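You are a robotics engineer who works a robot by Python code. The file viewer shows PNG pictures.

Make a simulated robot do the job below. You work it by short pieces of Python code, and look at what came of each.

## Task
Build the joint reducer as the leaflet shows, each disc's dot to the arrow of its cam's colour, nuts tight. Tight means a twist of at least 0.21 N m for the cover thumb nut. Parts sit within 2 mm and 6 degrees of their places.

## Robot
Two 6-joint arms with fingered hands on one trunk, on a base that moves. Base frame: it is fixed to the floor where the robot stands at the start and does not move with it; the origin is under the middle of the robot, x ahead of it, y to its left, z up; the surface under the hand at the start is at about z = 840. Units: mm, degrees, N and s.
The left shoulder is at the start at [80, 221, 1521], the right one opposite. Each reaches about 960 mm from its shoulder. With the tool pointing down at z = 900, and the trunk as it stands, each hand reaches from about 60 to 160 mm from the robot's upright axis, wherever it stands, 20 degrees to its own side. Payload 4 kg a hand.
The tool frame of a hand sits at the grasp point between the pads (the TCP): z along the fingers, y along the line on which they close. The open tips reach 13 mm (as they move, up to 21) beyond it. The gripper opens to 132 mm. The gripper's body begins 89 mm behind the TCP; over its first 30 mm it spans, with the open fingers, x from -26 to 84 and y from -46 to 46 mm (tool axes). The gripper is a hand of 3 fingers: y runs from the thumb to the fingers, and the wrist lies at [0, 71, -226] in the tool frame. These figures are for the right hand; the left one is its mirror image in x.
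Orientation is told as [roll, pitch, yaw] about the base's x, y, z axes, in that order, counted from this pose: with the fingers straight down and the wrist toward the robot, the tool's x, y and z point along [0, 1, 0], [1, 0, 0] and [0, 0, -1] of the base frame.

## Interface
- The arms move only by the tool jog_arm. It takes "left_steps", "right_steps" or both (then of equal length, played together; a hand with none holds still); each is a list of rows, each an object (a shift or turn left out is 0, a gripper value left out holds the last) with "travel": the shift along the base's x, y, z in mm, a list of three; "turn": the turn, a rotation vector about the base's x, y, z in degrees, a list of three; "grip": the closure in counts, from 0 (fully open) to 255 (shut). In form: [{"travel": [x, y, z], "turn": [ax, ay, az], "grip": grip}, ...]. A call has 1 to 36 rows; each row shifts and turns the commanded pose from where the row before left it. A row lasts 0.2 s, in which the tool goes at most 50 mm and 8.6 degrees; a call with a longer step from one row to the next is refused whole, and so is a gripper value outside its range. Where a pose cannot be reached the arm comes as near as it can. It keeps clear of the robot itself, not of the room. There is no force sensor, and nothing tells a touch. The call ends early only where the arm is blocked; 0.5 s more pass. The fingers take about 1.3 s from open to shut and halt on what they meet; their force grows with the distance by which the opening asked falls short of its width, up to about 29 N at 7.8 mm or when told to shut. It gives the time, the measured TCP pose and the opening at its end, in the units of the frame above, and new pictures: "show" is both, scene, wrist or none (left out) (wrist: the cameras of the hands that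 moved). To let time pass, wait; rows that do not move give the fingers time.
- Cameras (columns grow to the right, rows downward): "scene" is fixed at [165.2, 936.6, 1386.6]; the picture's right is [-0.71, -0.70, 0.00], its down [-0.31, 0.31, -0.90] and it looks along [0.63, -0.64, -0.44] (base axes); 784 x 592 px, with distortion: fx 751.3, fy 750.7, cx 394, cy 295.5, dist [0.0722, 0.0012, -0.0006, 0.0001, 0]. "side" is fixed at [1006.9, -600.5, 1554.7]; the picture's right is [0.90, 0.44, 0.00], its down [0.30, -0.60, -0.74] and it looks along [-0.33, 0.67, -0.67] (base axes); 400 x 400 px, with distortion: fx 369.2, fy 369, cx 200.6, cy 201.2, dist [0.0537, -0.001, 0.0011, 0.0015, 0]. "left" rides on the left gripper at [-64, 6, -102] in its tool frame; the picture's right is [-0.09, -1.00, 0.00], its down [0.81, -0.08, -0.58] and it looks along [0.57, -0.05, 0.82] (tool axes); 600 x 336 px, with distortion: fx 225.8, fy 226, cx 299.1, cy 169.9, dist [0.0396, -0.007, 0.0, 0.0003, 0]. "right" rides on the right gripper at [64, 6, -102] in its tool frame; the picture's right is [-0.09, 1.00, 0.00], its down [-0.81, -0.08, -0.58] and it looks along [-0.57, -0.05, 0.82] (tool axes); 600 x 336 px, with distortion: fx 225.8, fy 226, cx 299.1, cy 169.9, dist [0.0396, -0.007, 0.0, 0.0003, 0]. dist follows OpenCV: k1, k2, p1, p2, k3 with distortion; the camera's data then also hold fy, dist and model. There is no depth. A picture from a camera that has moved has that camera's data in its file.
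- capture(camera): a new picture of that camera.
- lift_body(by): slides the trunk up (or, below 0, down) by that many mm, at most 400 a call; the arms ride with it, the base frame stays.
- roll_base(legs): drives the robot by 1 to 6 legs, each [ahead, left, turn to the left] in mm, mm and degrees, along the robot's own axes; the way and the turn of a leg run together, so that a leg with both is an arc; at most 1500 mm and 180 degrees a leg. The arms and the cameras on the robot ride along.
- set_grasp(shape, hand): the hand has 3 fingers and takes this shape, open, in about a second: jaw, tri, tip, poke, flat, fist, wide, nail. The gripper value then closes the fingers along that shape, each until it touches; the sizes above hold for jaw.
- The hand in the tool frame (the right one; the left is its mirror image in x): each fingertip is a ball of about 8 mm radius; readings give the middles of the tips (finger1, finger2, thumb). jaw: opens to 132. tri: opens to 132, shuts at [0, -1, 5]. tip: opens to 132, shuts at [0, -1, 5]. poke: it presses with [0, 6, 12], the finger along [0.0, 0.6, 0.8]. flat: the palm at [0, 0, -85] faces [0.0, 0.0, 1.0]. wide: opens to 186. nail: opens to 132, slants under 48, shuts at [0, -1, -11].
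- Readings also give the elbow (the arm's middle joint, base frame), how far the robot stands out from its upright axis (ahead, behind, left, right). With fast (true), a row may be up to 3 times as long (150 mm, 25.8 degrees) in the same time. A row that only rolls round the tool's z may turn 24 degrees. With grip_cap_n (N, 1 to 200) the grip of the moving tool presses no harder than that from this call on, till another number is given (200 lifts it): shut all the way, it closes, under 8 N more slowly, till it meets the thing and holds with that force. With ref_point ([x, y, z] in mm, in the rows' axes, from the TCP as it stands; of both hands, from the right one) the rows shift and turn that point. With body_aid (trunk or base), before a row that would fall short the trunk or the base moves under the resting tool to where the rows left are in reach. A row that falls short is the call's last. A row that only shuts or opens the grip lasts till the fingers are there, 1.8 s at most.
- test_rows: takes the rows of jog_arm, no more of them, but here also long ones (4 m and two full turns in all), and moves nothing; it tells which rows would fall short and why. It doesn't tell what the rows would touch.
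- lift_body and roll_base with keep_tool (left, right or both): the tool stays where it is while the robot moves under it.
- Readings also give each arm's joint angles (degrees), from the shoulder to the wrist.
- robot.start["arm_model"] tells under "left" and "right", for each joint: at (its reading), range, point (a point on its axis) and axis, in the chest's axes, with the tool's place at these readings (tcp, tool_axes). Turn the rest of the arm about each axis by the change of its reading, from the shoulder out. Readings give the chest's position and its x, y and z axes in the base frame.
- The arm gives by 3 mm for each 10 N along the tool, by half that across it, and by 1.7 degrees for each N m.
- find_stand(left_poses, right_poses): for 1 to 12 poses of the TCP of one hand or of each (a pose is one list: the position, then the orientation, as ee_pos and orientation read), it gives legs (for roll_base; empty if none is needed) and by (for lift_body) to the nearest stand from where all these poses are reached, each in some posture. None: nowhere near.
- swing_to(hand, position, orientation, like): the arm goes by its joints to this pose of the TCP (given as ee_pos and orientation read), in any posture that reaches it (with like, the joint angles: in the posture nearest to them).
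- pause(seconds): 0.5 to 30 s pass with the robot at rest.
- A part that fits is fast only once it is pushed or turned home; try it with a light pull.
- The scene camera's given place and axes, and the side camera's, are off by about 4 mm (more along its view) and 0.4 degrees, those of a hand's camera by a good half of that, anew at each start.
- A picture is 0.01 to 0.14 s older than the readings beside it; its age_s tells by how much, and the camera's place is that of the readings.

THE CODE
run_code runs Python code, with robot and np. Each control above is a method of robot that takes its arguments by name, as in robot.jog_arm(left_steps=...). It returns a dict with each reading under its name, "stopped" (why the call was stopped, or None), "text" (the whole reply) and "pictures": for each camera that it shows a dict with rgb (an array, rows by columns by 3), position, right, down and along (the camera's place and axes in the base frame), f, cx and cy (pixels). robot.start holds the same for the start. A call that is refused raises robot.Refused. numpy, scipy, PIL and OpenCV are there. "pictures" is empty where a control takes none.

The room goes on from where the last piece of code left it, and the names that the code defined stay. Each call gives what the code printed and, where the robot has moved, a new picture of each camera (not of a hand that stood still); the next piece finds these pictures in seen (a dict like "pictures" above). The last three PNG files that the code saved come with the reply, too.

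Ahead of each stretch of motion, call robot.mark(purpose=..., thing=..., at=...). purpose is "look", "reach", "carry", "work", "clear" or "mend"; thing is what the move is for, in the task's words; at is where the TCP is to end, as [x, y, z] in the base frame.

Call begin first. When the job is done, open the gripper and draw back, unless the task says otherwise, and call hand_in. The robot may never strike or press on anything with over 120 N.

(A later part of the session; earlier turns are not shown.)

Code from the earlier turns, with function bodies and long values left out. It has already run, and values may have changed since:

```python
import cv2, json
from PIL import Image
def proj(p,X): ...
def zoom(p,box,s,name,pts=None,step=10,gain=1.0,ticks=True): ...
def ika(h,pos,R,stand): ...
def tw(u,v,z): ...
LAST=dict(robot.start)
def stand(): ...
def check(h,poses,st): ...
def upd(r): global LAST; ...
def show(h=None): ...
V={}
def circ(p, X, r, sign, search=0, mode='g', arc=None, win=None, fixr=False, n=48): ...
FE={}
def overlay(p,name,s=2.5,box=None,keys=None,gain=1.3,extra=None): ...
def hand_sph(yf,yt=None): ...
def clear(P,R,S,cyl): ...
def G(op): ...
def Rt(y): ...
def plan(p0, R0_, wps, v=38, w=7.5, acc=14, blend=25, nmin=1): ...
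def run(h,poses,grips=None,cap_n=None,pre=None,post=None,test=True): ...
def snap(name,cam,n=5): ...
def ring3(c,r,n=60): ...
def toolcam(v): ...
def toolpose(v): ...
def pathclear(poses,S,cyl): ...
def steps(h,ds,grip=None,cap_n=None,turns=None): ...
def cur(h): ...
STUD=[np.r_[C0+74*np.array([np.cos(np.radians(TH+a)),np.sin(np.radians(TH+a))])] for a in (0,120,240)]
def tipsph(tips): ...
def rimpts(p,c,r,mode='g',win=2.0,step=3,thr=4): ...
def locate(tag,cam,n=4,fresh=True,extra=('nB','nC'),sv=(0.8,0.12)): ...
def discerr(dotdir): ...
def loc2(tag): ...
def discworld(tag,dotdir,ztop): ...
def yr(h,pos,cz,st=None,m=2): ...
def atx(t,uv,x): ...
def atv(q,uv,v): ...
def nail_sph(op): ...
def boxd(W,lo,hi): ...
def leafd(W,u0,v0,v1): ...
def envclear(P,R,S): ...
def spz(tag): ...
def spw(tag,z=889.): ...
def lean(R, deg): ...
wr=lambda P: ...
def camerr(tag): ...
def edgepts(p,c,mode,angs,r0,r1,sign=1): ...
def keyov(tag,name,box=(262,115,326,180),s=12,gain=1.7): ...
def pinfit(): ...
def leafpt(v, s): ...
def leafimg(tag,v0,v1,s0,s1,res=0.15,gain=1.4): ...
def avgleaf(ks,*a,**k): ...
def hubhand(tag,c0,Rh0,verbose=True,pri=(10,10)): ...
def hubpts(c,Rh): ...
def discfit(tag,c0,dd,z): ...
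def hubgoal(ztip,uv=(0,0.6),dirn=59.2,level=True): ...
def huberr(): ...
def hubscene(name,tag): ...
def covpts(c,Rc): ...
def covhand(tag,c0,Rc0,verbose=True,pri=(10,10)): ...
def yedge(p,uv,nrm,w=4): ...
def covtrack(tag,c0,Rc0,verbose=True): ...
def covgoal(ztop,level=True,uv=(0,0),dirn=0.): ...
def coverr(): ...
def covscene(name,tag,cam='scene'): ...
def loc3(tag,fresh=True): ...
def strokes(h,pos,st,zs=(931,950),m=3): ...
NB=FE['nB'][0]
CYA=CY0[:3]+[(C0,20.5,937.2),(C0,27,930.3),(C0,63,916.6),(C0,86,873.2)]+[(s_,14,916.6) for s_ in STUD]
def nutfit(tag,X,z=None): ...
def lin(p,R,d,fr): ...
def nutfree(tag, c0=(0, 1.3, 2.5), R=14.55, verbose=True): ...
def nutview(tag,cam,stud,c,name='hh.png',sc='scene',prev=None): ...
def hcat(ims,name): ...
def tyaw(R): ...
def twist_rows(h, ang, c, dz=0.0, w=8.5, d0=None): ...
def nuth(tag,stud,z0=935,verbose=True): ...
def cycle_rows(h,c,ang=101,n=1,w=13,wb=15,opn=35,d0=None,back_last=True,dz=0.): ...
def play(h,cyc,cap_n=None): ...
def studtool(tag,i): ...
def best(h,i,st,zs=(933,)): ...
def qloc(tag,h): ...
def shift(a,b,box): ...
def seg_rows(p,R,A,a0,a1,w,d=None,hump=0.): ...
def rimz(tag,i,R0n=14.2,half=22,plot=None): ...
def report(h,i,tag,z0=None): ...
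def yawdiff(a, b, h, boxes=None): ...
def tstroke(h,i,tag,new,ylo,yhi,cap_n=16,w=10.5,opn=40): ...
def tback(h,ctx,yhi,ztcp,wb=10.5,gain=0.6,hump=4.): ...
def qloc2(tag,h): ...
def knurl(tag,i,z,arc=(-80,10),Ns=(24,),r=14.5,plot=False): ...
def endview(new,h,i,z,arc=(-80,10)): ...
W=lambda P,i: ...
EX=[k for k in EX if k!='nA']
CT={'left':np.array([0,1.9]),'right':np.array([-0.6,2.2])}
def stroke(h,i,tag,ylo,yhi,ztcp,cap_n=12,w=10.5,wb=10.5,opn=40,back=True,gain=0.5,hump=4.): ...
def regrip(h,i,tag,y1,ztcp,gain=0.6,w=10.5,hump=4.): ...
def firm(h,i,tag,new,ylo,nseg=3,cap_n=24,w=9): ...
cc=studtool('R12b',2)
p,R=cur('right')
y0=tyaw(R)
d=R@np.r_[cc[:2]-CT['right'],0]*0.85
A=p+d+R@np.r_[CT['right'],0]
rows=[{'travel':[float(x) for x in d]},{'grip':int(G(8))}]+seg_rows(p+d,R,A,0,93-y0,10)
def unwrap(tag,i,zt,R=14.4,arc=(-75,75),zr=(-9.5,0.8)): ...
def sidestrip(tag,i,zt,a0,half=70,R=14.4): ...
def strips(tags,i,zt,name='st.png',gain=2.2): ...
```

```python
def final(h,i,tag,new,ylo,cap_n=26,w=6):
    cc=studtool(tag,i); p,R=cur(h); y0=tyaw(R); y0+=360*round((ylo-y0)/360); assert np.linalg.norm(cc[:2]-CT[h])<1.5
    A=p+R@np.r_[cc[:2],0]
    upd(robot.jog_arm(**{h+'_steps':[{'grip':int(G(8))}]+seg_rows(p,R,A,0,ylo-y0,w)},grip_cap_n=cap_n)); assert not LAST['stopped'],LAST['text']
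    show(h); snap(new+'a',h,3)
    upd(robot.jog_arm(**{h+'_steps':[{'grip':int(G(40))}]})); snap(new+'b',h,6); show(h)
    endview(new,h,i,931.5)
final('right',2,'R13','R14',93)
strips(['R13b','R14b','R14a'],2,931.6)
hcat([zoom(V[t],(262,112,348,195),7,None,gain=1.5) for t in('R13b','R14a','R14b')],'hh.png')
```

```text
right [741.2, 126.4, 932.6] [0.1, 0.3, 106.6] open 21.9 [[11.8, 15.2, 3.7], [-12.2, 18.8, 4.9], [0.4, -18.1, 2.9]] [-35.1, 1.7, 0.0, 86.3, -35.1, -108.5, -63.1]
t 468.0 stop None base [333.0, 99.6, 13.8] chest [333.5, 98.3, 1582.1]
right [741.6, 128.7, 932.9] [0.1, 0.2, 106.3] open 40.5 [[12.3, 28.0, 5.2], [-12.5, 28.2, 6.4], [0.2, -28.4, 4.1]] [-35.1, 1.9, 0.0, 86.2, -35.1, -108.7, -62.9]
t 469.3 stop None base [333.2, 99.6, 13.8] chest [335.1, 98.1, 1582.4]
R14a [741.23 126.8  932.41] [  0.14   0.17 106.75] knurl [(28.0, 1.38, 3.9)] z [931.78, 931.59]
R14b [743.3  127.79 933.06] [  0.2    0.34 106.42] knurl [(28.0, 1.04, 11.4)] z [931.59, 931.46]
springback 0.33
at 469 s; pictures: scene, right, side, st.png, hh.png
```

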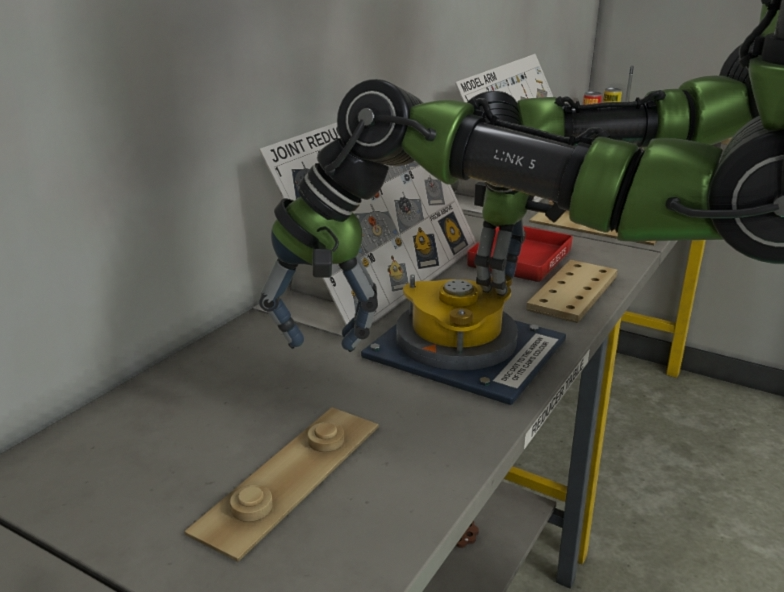

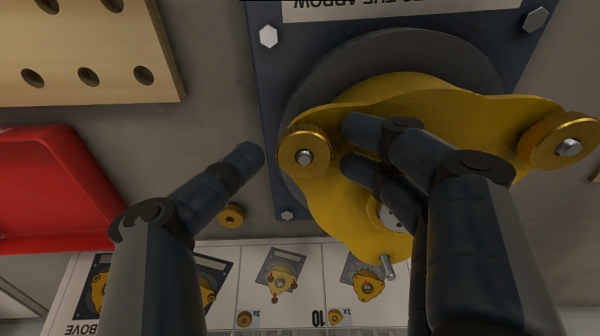

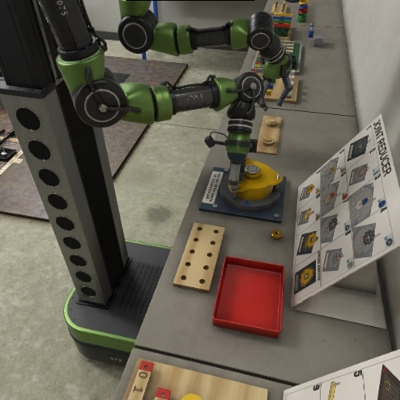

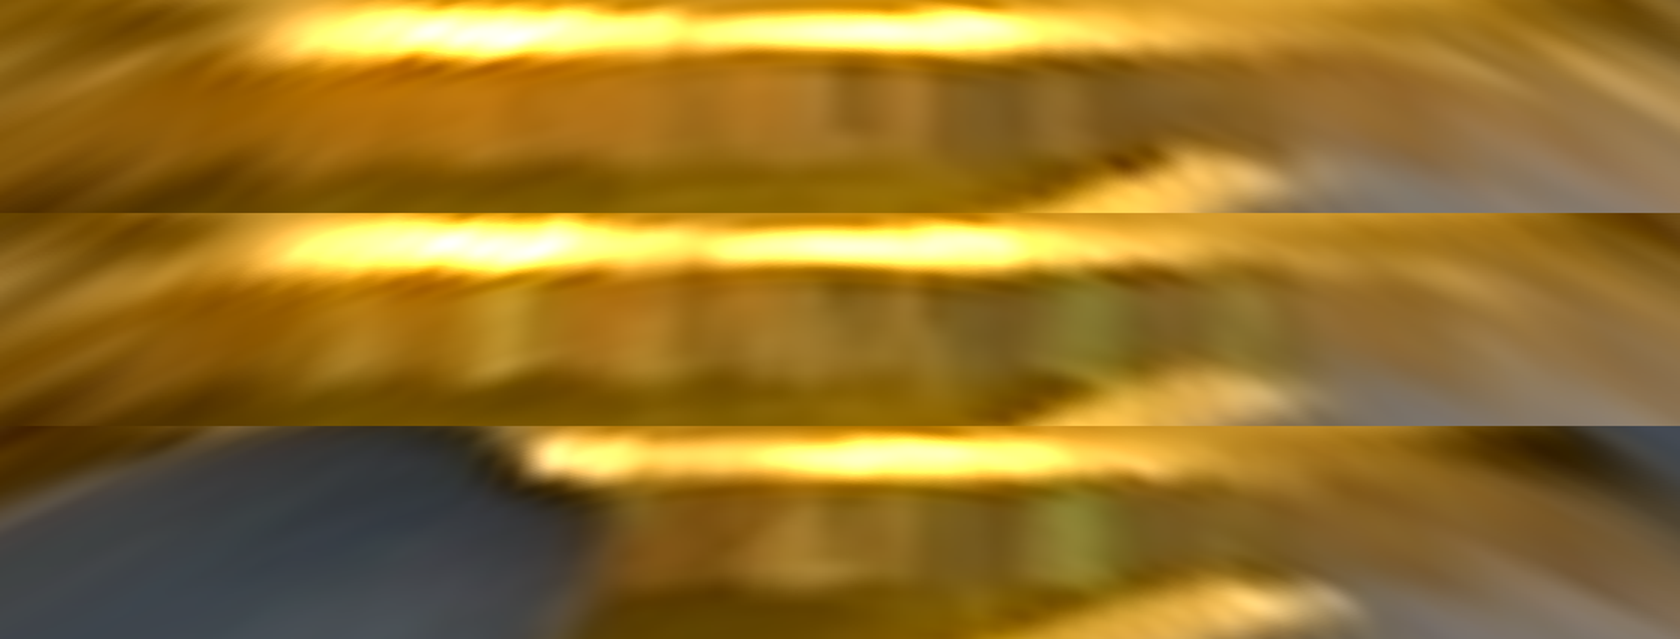

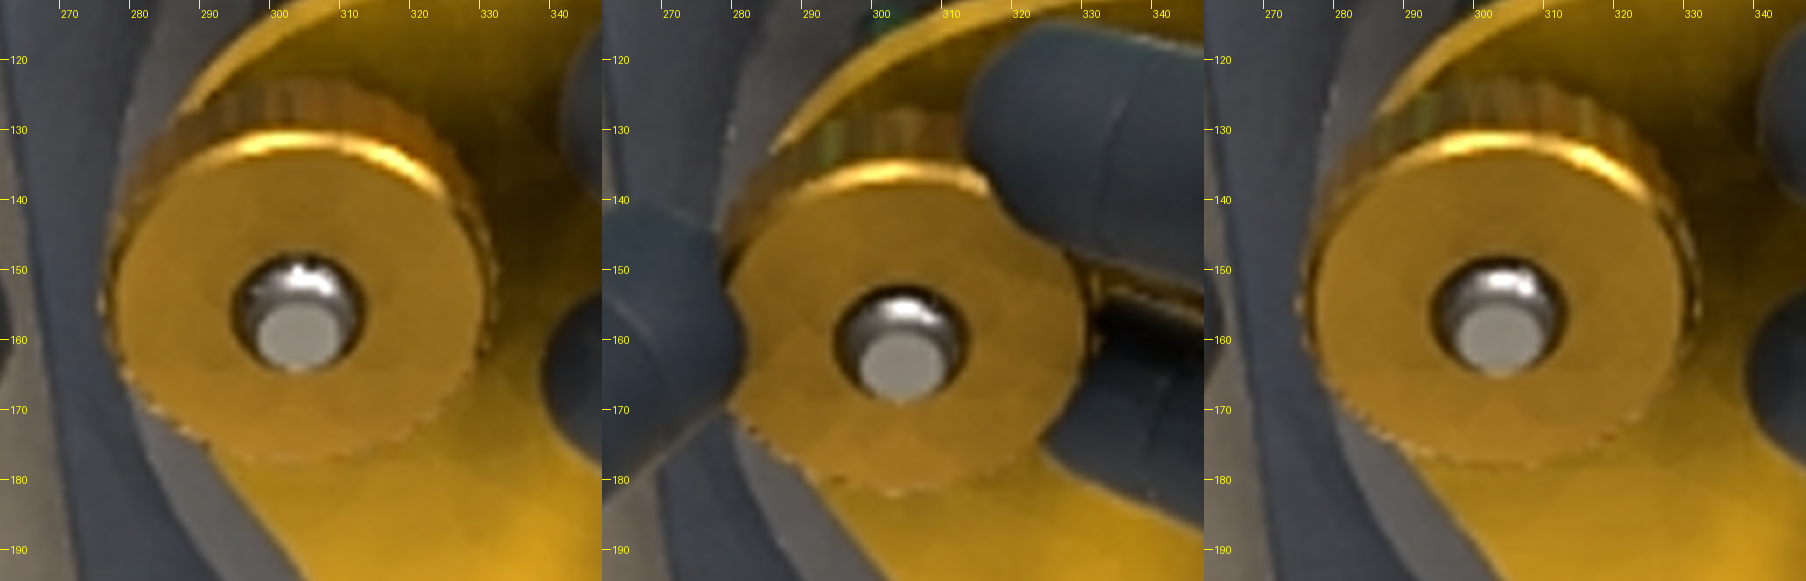

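```python
st=stand(); st[3]=1582
print(yr('right',np.r_[NB[:2],856],1582),yr('right',np.r_[NB[:2],880],1582))
S=hand_sph(27)
for y in(100,120,140,160,180,190):
    P=np.r_[NB[:2],855.8]; q,e=ika('right',P,Rt(y),st); print(y,None if q is None else q.round(0),round(e),envclear(P,Rt(y),S).round(0),round(clear(P,Rt(y),S,CYA+[(tw(85,-85,0),22,856)]),1))
for t in('R14b','R12b'):
    o=circ(V[t],NB,4.6,-1,search=3,mode='g',win=1.5); print(t,o[0].round(1),round(o[1],2),o[3])
```

```text
[(-180, -180), (-165, -30), (45, 175)] [(-180, -180), (-165, 175)]
100 [-17.  18.  51. -40. -79. -71.] 42 [ 63. 324.  35.] 2.6
120 [-17.  13.  58. -43. -68. -87.] 58 [ 68. 328.  28.] 1.1
140 [ -16.    9.   64.  -40.  -55. -106.] 73 [ 78. 337.  21.] 6.6
160 [ -13.    6.   68.  -31.  -43. -129.] 84 [ 91. 351.  15.] 16.8
180 [ -10.    4.   70.  -11.  -35. -163.] 89 [ 93. 365.  13.] 27.2
190 [ -8.   4.  70.   2. -34. 177.] 90 [ 86. 360.  13.] 32.3
R14b [885.8  75.2 853.9] 4.71 0.8125
R12b [885.8  75.3 853.9] 5.01 0.7916666666666666
at 469 s; pictures: none, as the robot has not moved
```

```python
p,R=cur('right'); R3=Rt(148); tgt=np.r_[NB[:2]+[0.2,0.05],860]-R3@np.r_[CT['right'],0]
poses=plan(p,R,[(p+[0,0,38],None),(np.r_[tgt[:2],968],Rt(145)),(np.r_[tgt[:2],900],R3),(tgt,R3)],v=30,w=7,acc=8,blend=45)
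S=hand_sph(28.5); cy=[c for i,c in enumerate(CYA) if i!=2]+[(STUD[2],14.55,935),(STUD[1],14.55,935),(tw(85,-85,0),22,856),(NB[:2],14.55,854)]
print(len(poses),check('right',poses,stand()),pathclear(poses,S,cy).round(0),np.array([envclear(a,b,S) for a,b in poses]).min(0).round(0))
assert pathclear(poses,S,cy).min()>3.5
robot.mark(purpose='reach',thing='thumb nut',at=[float(x) for x in tgt])
run('right',poses)
snap('q1','right',6); print(nutfree('q1',(0,2,6)),toolpose('q1')[0]); nutfit('q1',NB)
zoom(V['q1'],(200,80,400,240),5,'hh.png',gain=1.4,step=50)
```

```text
16 ................ [ 5.  6.  6.  6.  6.  7.  8. 10. 12. 15. 18. 22. 22. 22. 22. 22. 22. 22. 22. 23. 24. 27. 29. 32. 35. 39. 43. 47. 50. 52. 54. 57. 60. 64. 67. 70. 72. 74. 76.
 79. 76. 73. 70. 63. 56. 49. 42. 35. 30. 26. 21. 16. 14. 11.  9.  7.  7.  6.  6.  6.] [ 83. 341.  17.]
right at [887.4  74.1 859. ] err [-0.64 -0.93 -1.  ] rot [0.16 0.47 0.  ] open 41.0 chest 1581.8 t 472.7
(array([1.22219743, 1.74018265, 5.99655432]), 14.604233077219588, 0.14366839247428317, np.float64(0.9791666666666666)) [887.39253629  75.90059007 859.11138193]
q1 hole [884.67  75.25 853.86] 4.66 0.6875 in tool [1.49 2.32 5.27] outer [1.65 1.76 5.27] 14.49 0.9791666666666666
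at 473 s; pictures: scene, right, side, hh.png
```

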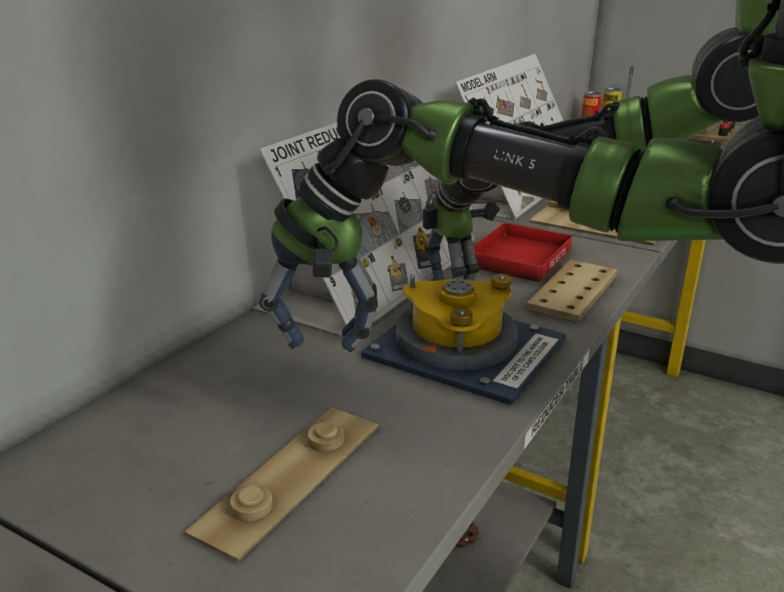

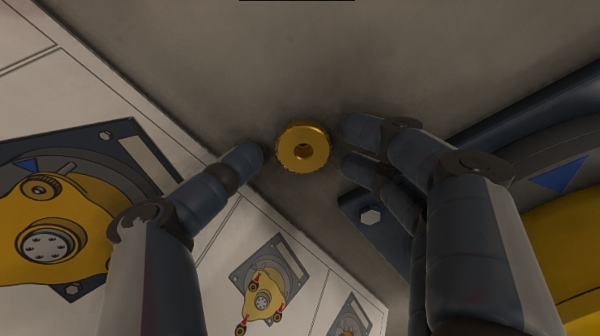

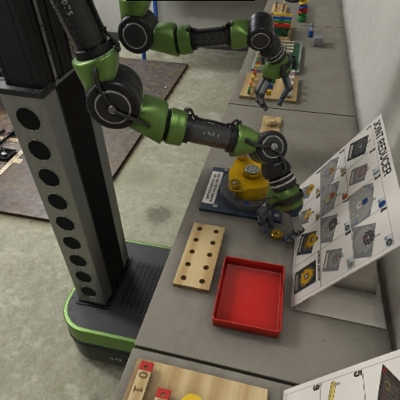

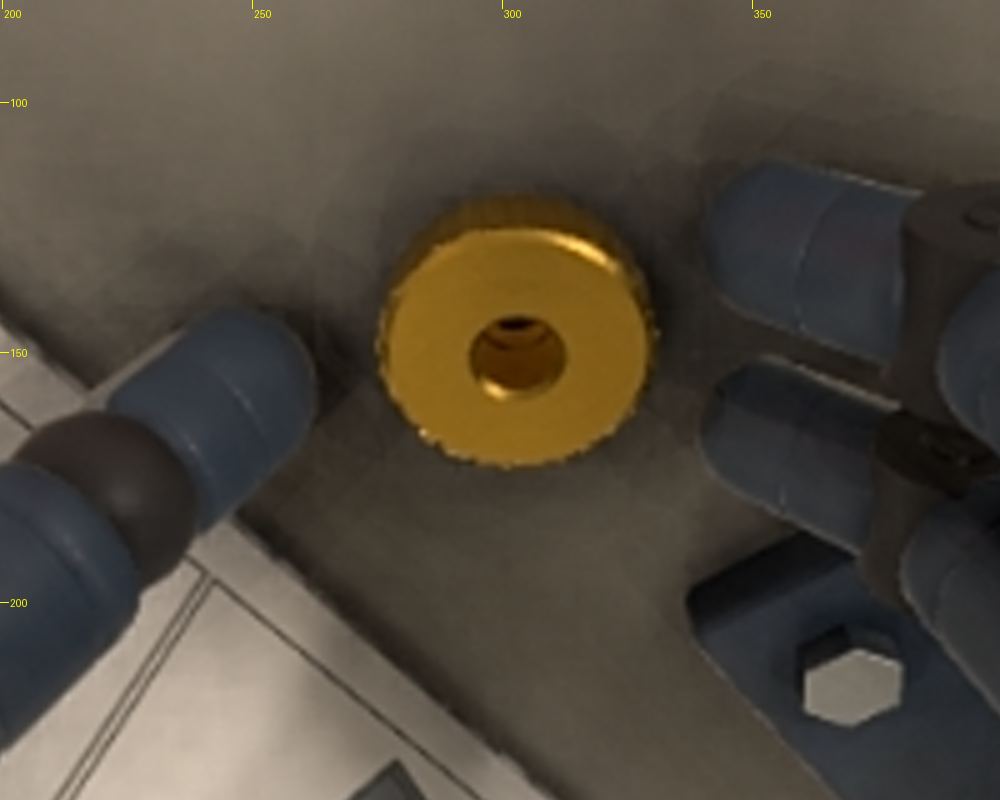

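```python
p,R=cur('right'); d=R@np.array([1.0,-0.3,3.1])
robot.mark(purpose='reach',thing='thumb nut',at=[float(x) for x in p+d])
upd(robot.jog_arm(right_steps=[{'travel':[float(x) for x in d*0.6]},{'travel':[float(x) for x in d*0.4]},{'grip':int(G(8))}],grip_cap_n=12)); show('right')
snap('q2','right',6); print(nutfree('q2',(0,2,2.2)),toolpose('q2')[0])
tc=toolcam('q2'); c=np.array([0.2,2.3,2.0]); pts=proj(tc,np.vstack([ring3(c,14.55,40),ring3(c,4.9,20)]))
hcat([zoom(V[t],(255,105,355,200),8,None,gain=1.5,pts=pts) for t in('r8','q2')],'hh.png')
```

```text
right [885.7, 74.0, 856.8] [0.0, -0.4, 161.4] open 19.9 [[12.3, 18.3, 5.3], [-11.6, 18.8, 6.1], [-0.1, -17.3, 4.1]] [-14.9, 7.6, 0.0, 66.1, -37.1, -50.7, -114.7]
t 474.6 stop None base [333.1, 99.6, 13.8] chest [335.2, 98.6, 1581.8]
(array([0.51012107, 2.43394903, 2.20300832]), 14.471698154813508, 0.162505504676883, np.float64(0.6770833333333334)) [887.40055514  74.11095255 856.44420733]
at 475 s; pictures: scene, right, side, hh.png
```

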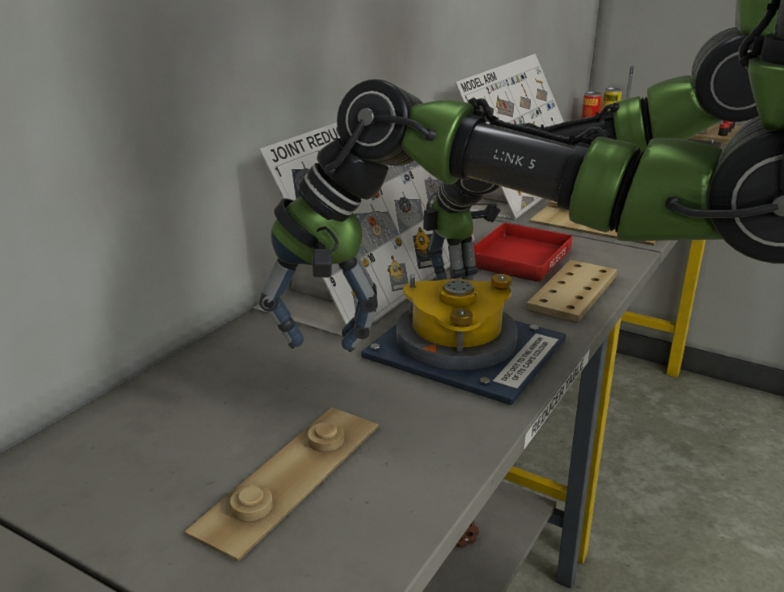

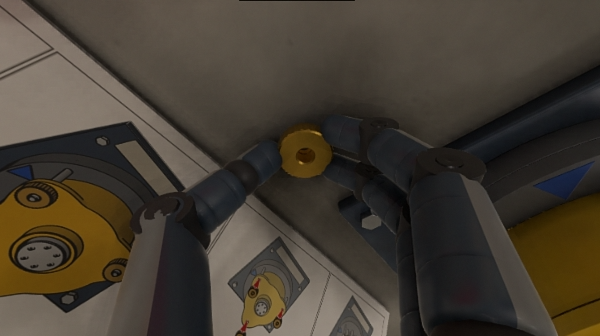

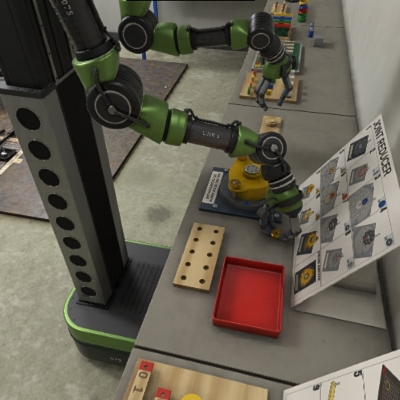

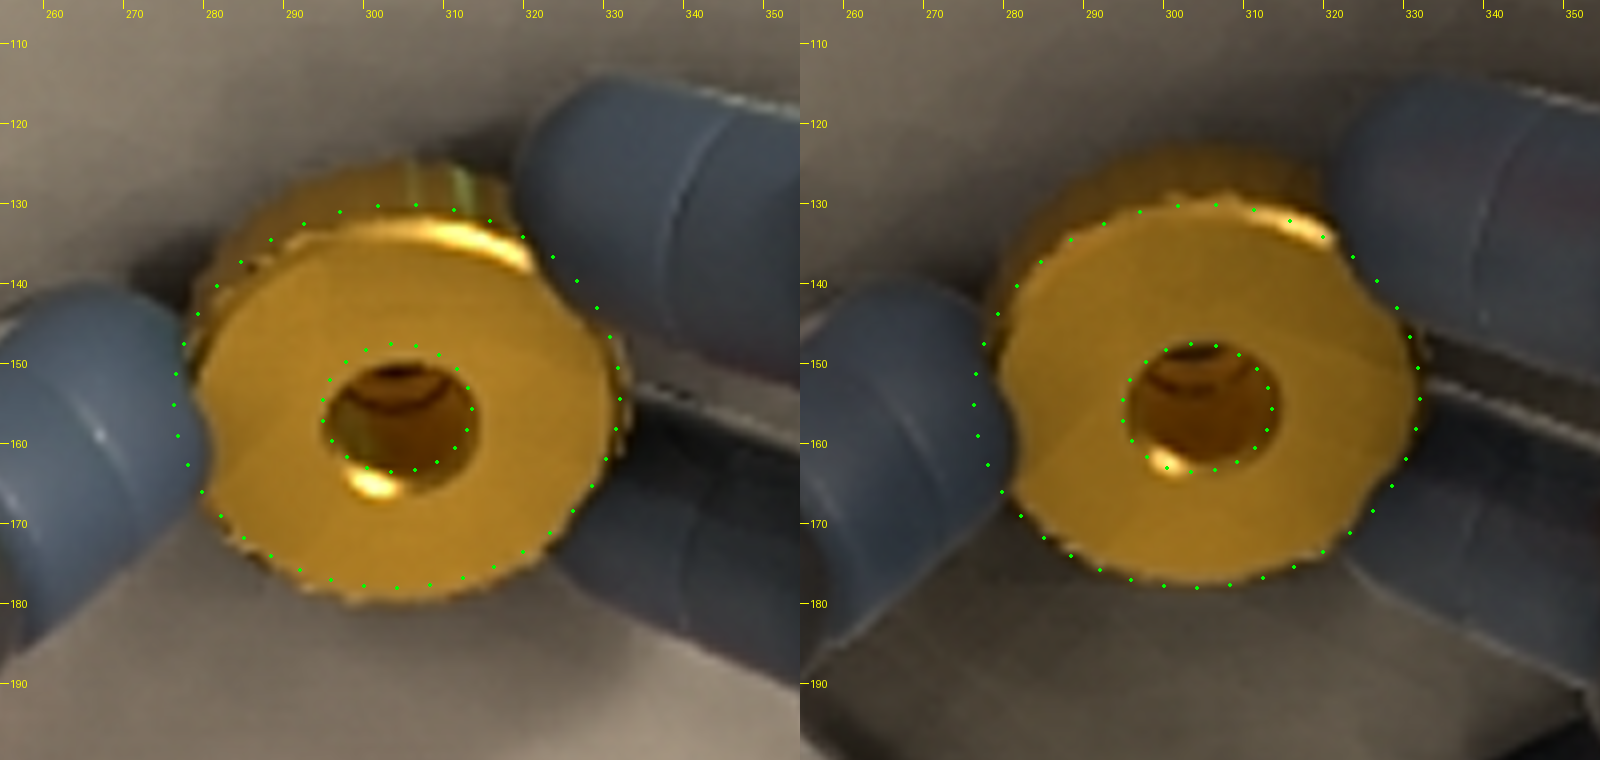

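```python
cy=[c for i,c in enumerate(CYA) if i not in(0,5,7,8,9)]
print([(y,round(clear(np.r_[STUD[0],933]-Rt(y)@[0,2.2,0],Rt(y),hand_sph(28.5),cy),1),round(clear(np.r_[STUD[0],937]-Rt(y)@[0,2.2,0],Rt(y),hand_sph(28.5),cy),1)) for y in(75,120,150,160,170,180,196)])
NR=np.array([0.3,2.5,2.6]); p,R=cur('right'); R2=Rt(195); tgt=np.r_[STUD[0],955]-R2@NR
poses=plan(p,R,[(np.r_[p[:2],940],None),(np.r_[p[:2]*0.7+tgt[:2]*0.3,974],Rt(160)),(np.r_[p[:2]*0.08+tgt[:2]*0.92,973],Rt(193)),(tgt,R2)],v=30,w=7,acc=9,blend=30)
SR=np.vstack([tipsph(LAST['right_fingertips']),[[NR[0]+10*np.cos(a),NR[1]+10*np.sin(a),NR[2]+10,5] for a in np.radians(np.arange(0,360,30))]])
pc=pathclear(poses,SR,CYA); print(len(poses),check('right',poses,stand()),pc.min().round(1),np.array([envclear(a,b,hand_sph(20)) for a,b in poses]).min(0).round(0),np.array([ika('right',a,b,stand())[0][5] for a,b in poses]).round(0))
assert pc.min()>5 and set(check('right',poses,stand()))=={'.'}
robot.mark(purpose='carry',thing='thumb nut',at=[float(x) for x in tgt])
run('right',poses)
EX=[k for k in EX if k!='nB']
nutview('q3','right',0,NR,sc='scene',prev='q2')
overlay(V['q3'],'ov.png',3,keys=EX,extra=[('s',np.r_[STUD[0],916.6],4),('s',np.r_[STUD[2],935.1],3),('s',np.r_[STUD[1],935.1],3)])
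```

```text
[(75, np.float64(37.1), np.float64(37.1)), (120, np.float64(17.4), np.float64(18.0)), (150, np.float64(7.0), np.float64(9.0)), (160, np.float64(6.4), np.float64(8.4)), (170, np.float64(7.2), np.float64(9.3)), (180, np.float64(9.5), np.float64(11.7)), (196, np.float64(6.6), np.float64(8.6))]
14 .............. 6.7 [ 83. 343.  22.] [-115. -116. -118. -121. -125. -129. -134. -139. -145. -150. -156. -161. -163. -163.]
right at [838.3 219.  957.2] err [ 1.13  0.28 -0.4 ] rot [0.3  0.28 0.  ] open 19.9 chest 1581.8 t 477.7
locate ['k3'] rim 39 inl 28 dv [-0.31 -0.2   0.13  0.21  0.06  0.01] lm res 0.05
locate ['k3'] rim 45 inl 26 dv [-0.38 -0.32 -0.07  0.28  0.12  0.02] lm res 0.18
tool [839.03 219.66 957.03] [  -0.74   -0.13 -151.66] nut top if not slipped [836.95 218.24 954.44] d [1.84 0.97]
at 478 s; pictures: scene, right, side, hh.png, ov.png
```

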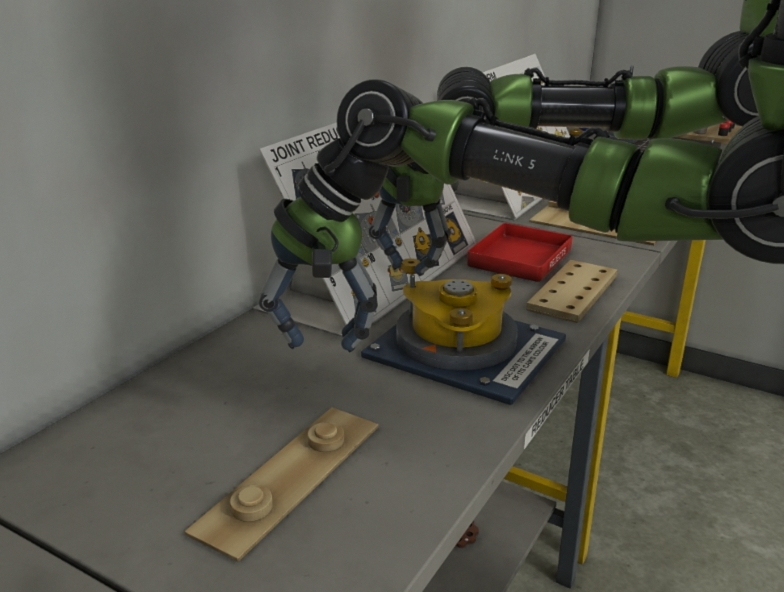

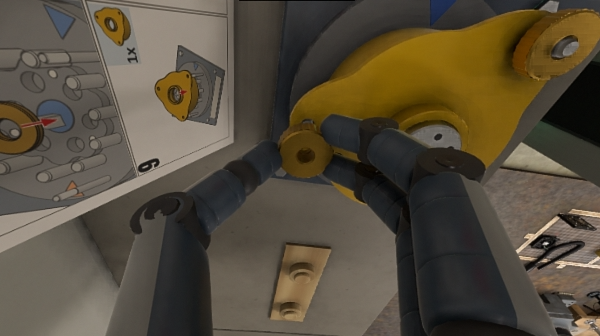

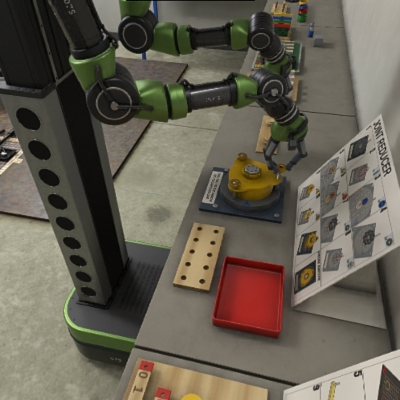

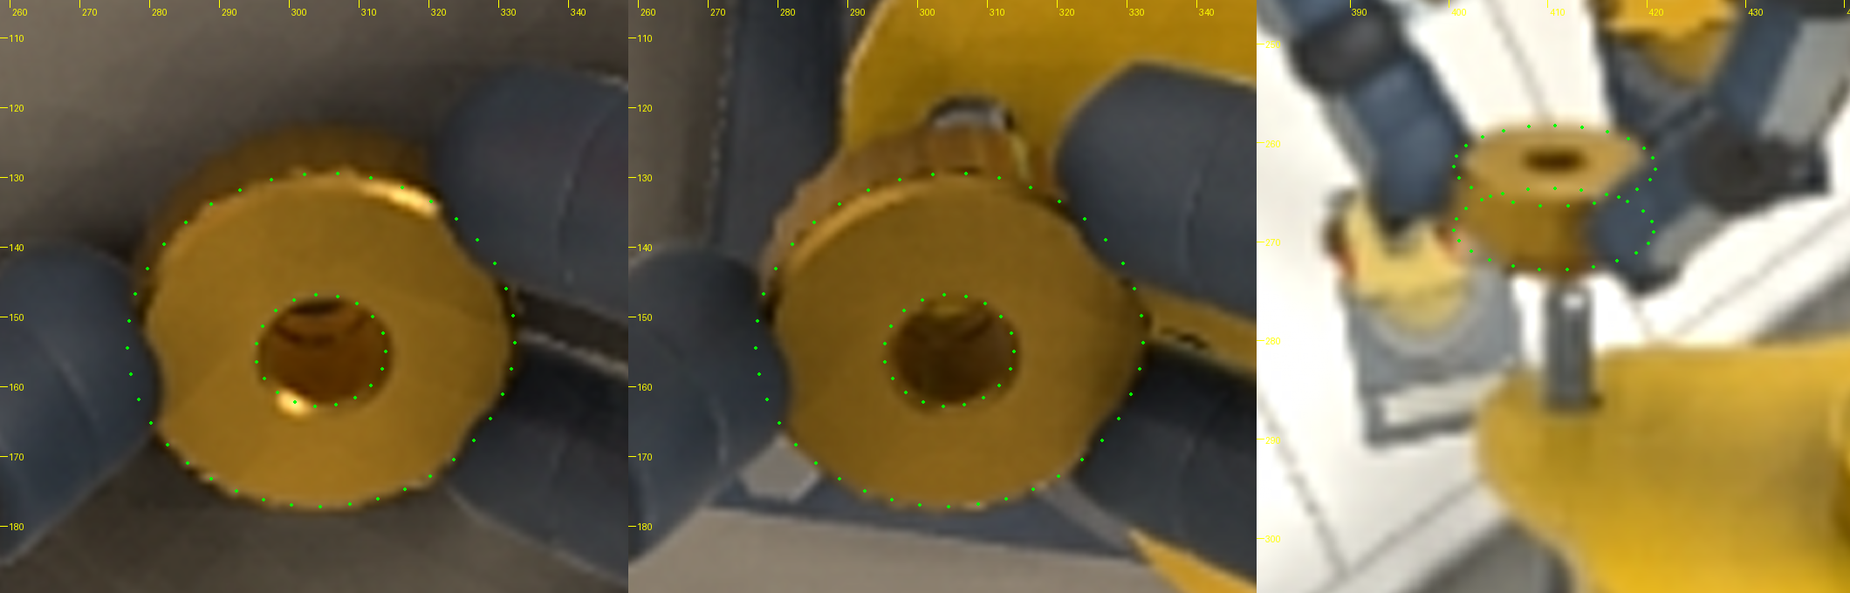

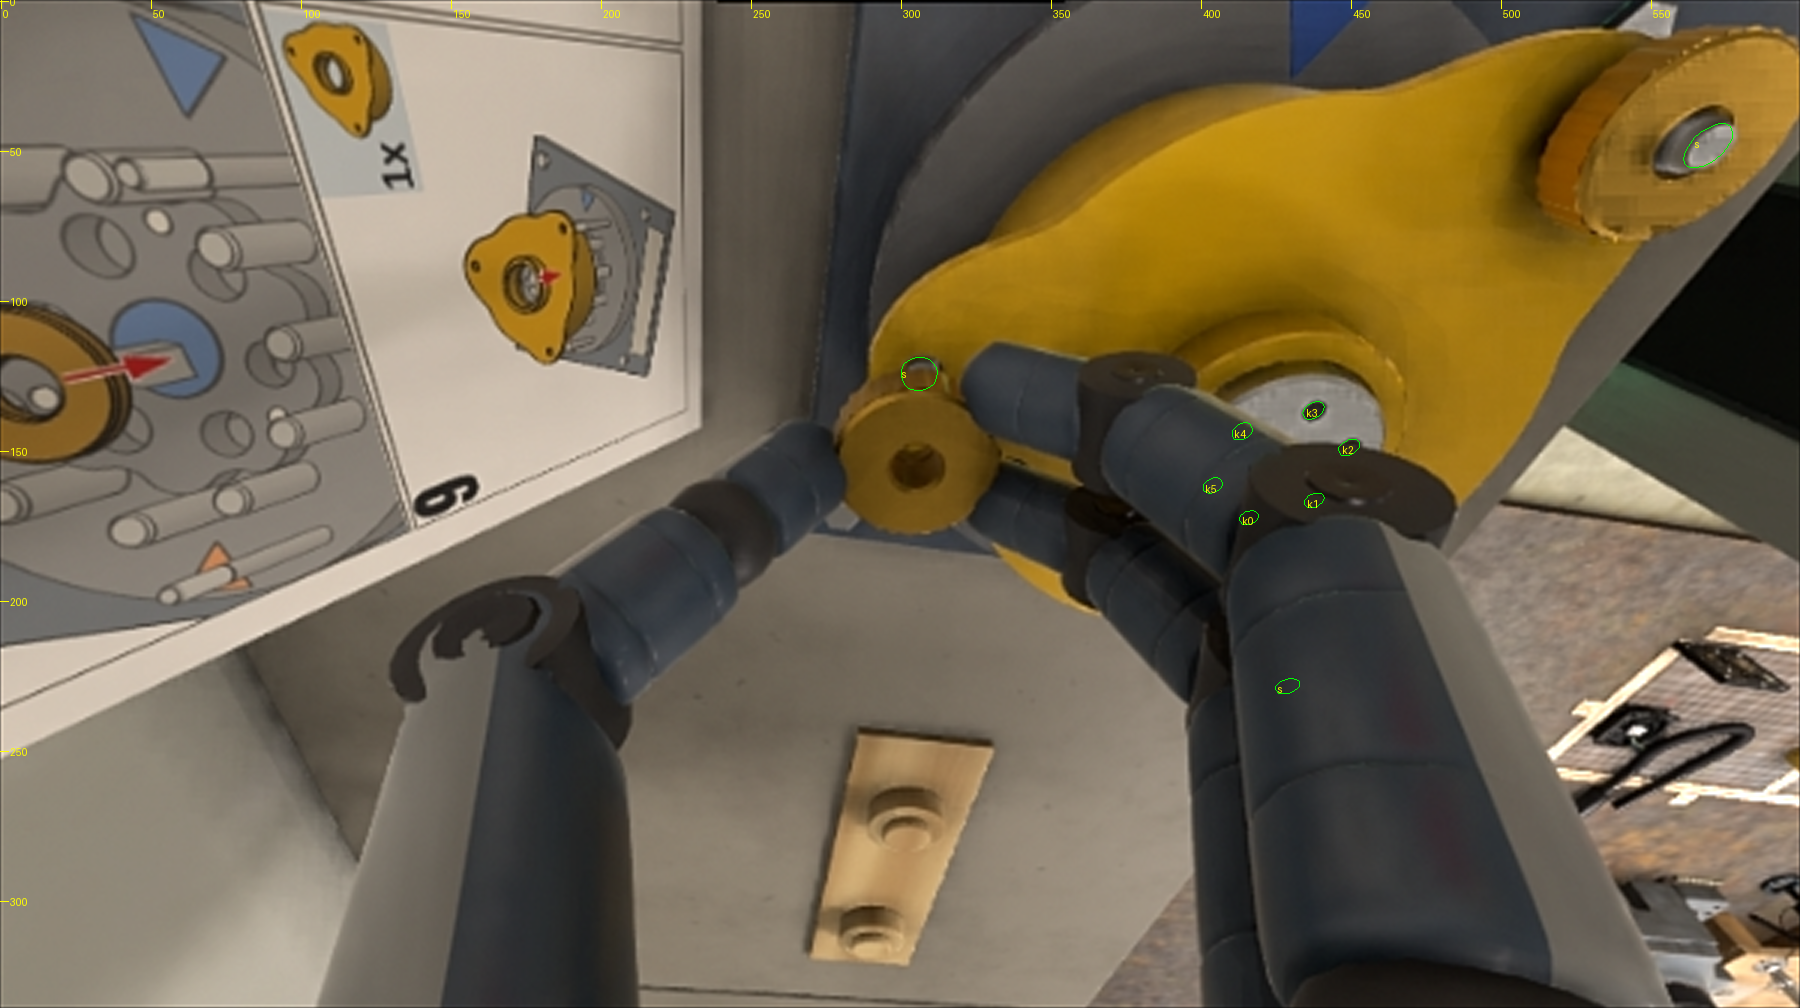

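```python
P_,R_=toolpose('q3'); X=P_+R_@NR; d=np.r_[(STUD[0]-X[:2])*0.88,-3.6]; print(d)
robot.mark(purpose='carry',thing='thumb nut',at=[float(x) for x in P_+d])
steps('right',[d*0.45,d*0.35,d*0.2])
nutview('q4','right',0,NR,sc='scene',prev='q3')
snap('q4d','side',10); P_,R_=toolpose('q4'); X=P_+R_@NR
zoom(V['q4d'],(258,150,298,190),16,'sd.png',gain=1.4,pts=proj(V['q4d'],np.vstack([ring3(X,14.55,24),ring3(X,4.7,10),ring3(np.r_[STUD[0],916.6],4,10)])))
```

```text
[-1.61916939 -0.8570868  -3.6       ]
moved [-1.7 -3.1 -2.7] asked [-1.6 -0.9 -3.6] at [837.3 216.6 954.3] open 19.9 
locate ['k3'] rim 37 inl 21 dv [-1.66  0.33 -0.6   0.09 -0.05 -0.01] lm res 0.08
locate ['k3'] rim 46 inl 24 dv [-1.76  0.36 -0.82  0.1  -0.01 -0.01] lm res 0.04
tool [836.44 219.   953.26] [  -0.53   -0.07 -151.68] nut top if not slipped [834.36 217.57 950.66] d [-0.75  0.3 ]
at 479 s; pictures: scene, right, side, hh.png, sd.png
```

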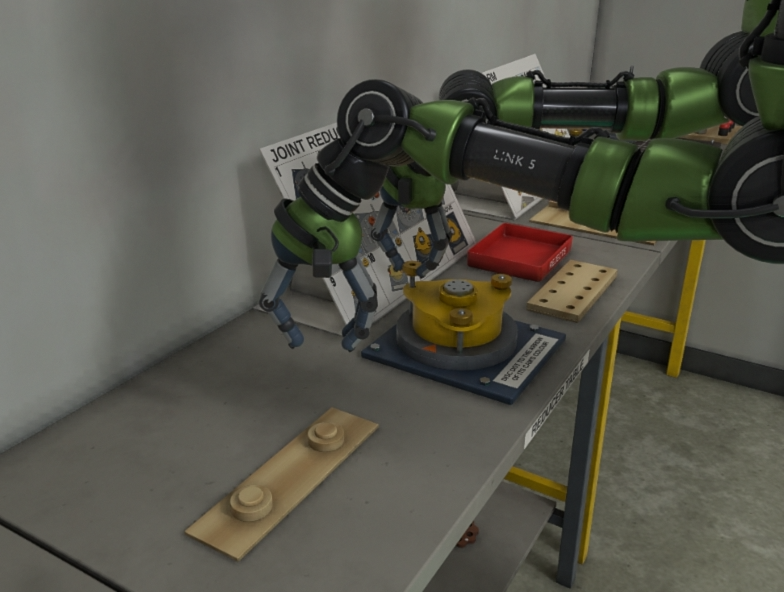

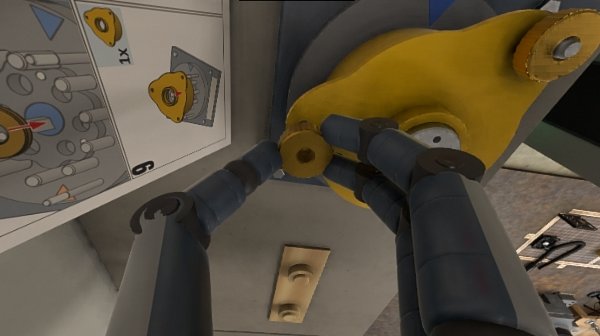

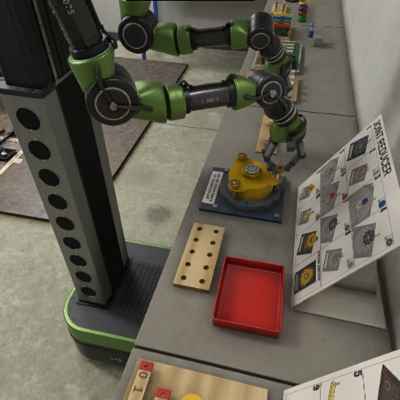

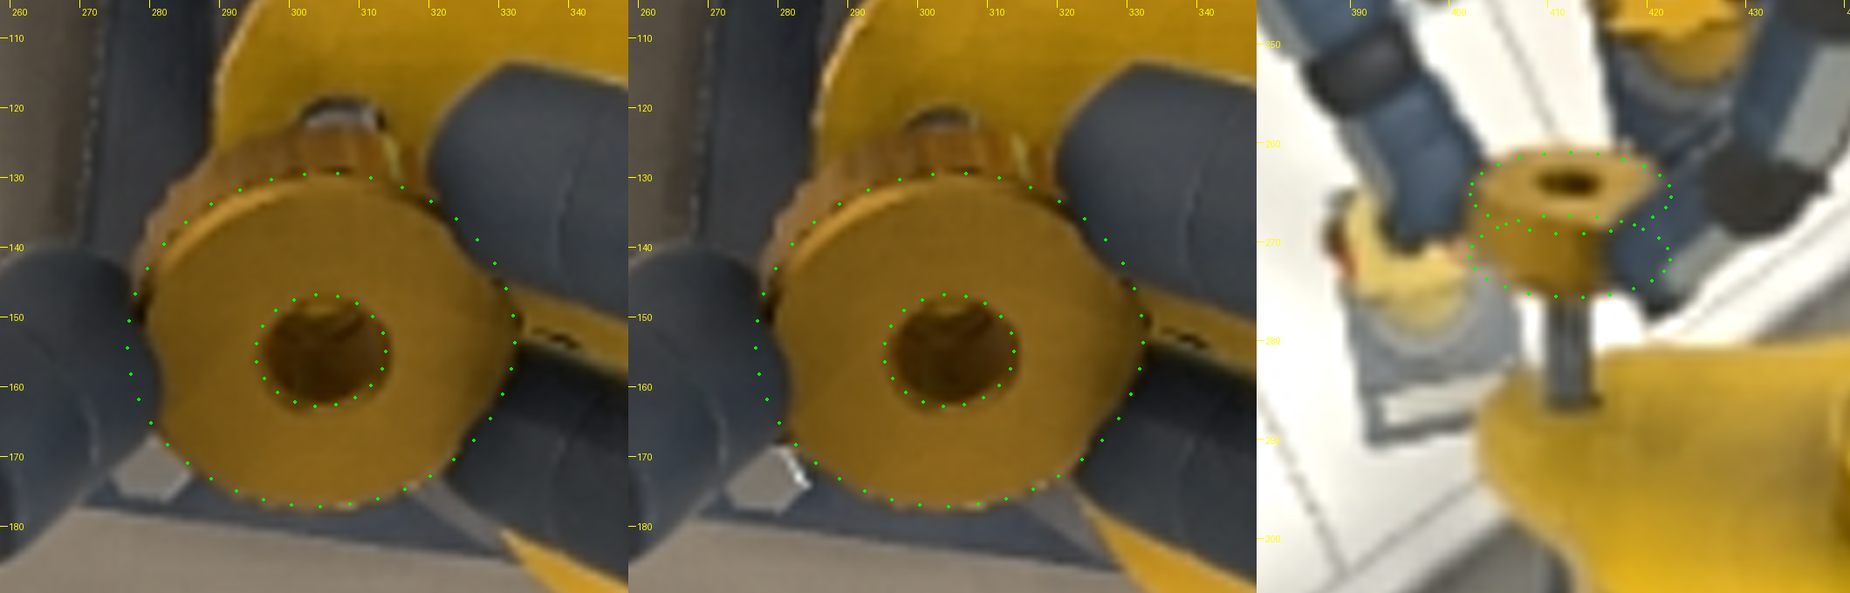

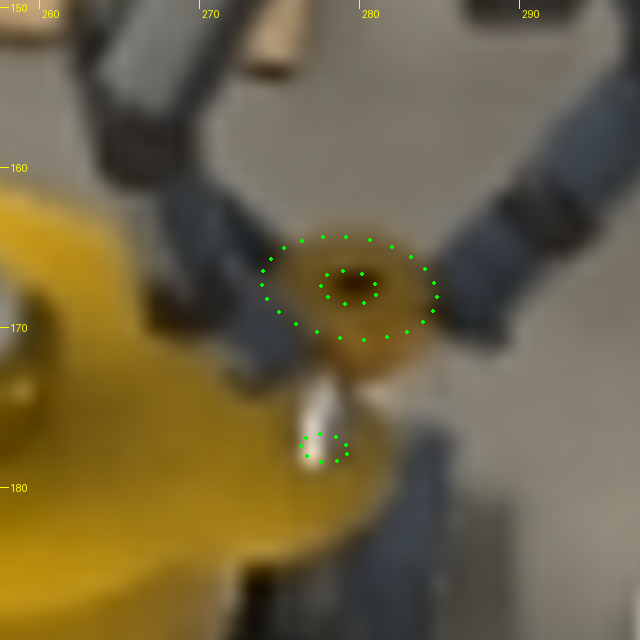

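```python
robot.mark(purpose='carry',thing='thumb nut',at=[837.0,218.8,937.6])
steps('right',[[0.25,-0.1,-2],[0.15,-0.1,-2.2],[0,0,-1.6]])
nutview('q5','right',0,NR,sc='scene',prev='q4')
def holeuv(t):
    tc=toolcam(t); o=circ(tc,NR,4.9,-1,search=2,mode='y',win=1.0); return o[0].round(2),round(o[1],2)
print(holeuv('q4'),holeuv('q5'))
```

```text
moved [ 0.7 -2.1 -4.9] asked [ 0.4 -0.2 -5.8] at [837.1 216.9 948.4] open 19.5 
locate ['bb0', 'bb2'] rim 39 inl 23 dv [-0.72  0.04 -0.21 -0.07  0.02 -0.59] lm res 2.17
locate ['bb0'] rim 44 inl 26 dv [-0.46  0.7   0.11  0.17 -0.05 -0.03] lm res 0.61
tool [837.06 217.97 947.94] [  -0.56    0.08 -151.6 ] nut top if not slipped [835.   216.54 945.34] d [-0.11 -0.72]
(array([0.03, 2.85, 2.6 ]), 4.59) (array([0.05, 2.56, 2.6 ]), 4.45)
at 480 s; pictures: scene, right, side, hh.png
```

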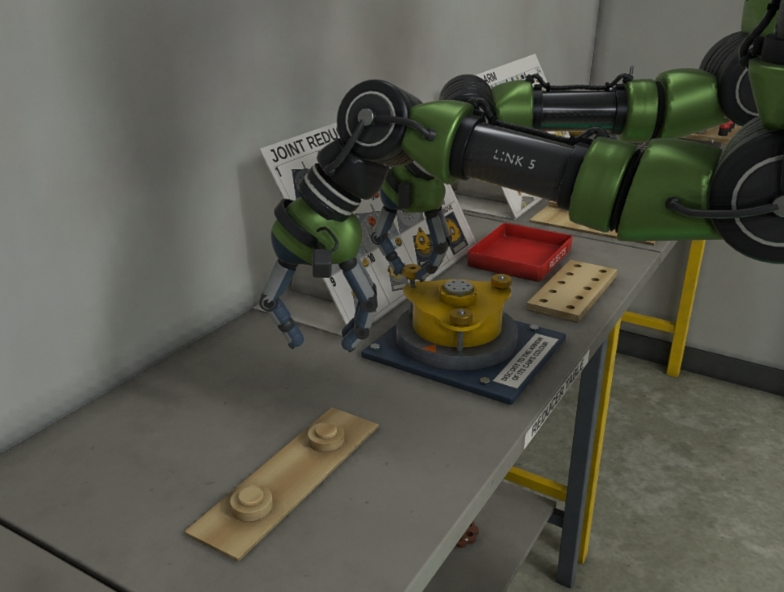

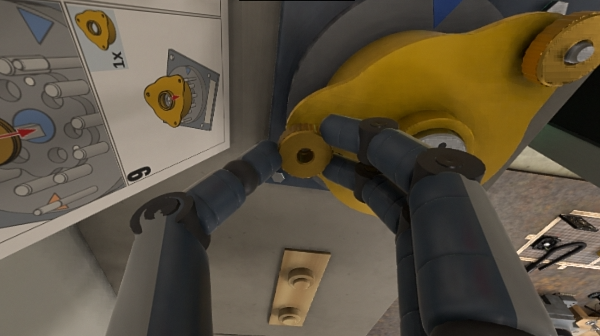

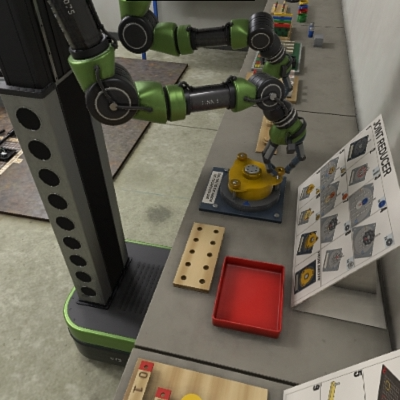

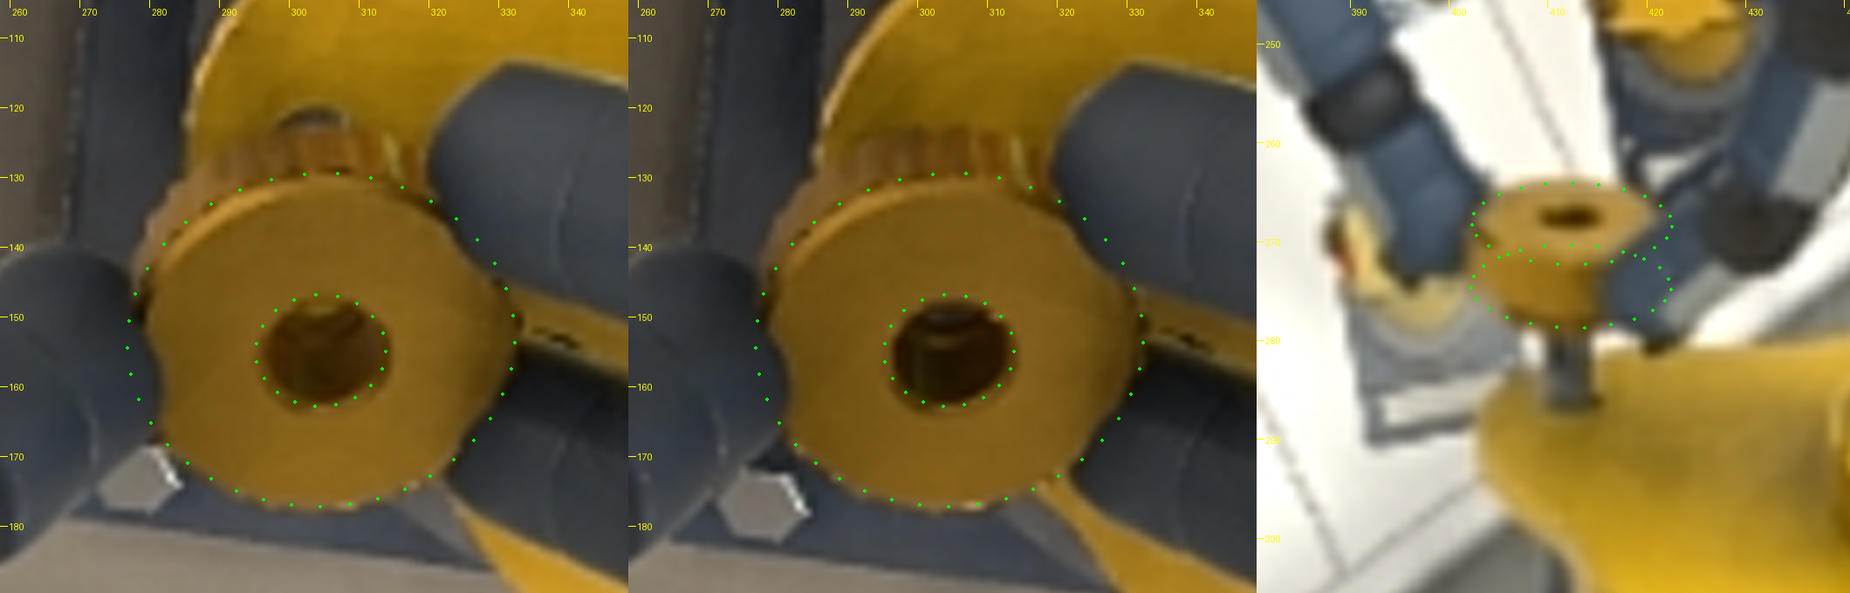

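```python
steps('right',[[0,0.2,-3],[0,0.1,-3.5],[0,0,-2.8],[0,0,-1.8]])
print(FE['k3'],FE['t0'],FE['u0'])
nutview('q6','right',0,NR,sc='scene',prev='q5'); print(studtool('q6',0),rimz('q6',0))
```

```text
moved [ -0.9   0.1 -11.1] asked [  0.    0.3 -11.1] at [836.2 218.1 936.8] open 19.4 
[array([766.19524154, 186.80422779, 937.19078228]), 1.9, -1] [array([751.58974049, 248.68463037, 901.75028086]), 4.8, 1] [array([609.97121643, 433.07158978, 898.85280252]), 2, -1]
locate ['bb0'] rim 38 inl 27 dv [-0.18 -0.5  -0.03  0.04 -0.1   0.  ] lm res 0.09
locate ['bb0'] rim 38 inl 27 dv [-0.18 -0.5  -0.01  0.04 -0.1   0.  ] lm res 0.09
tool [836.97 218.46 937.11] [  -0.55    0.01 -151.74] nut top if not slipped [834.9  217.04 934.5 ] d [-0.21 -0.23]
[0.25490071 2.30195223 2.00244221] (np.float64(935.6), np.float64(935.77), np.float32(24.9))
at 481 s; pictures: scene, right, side, hh.png
```

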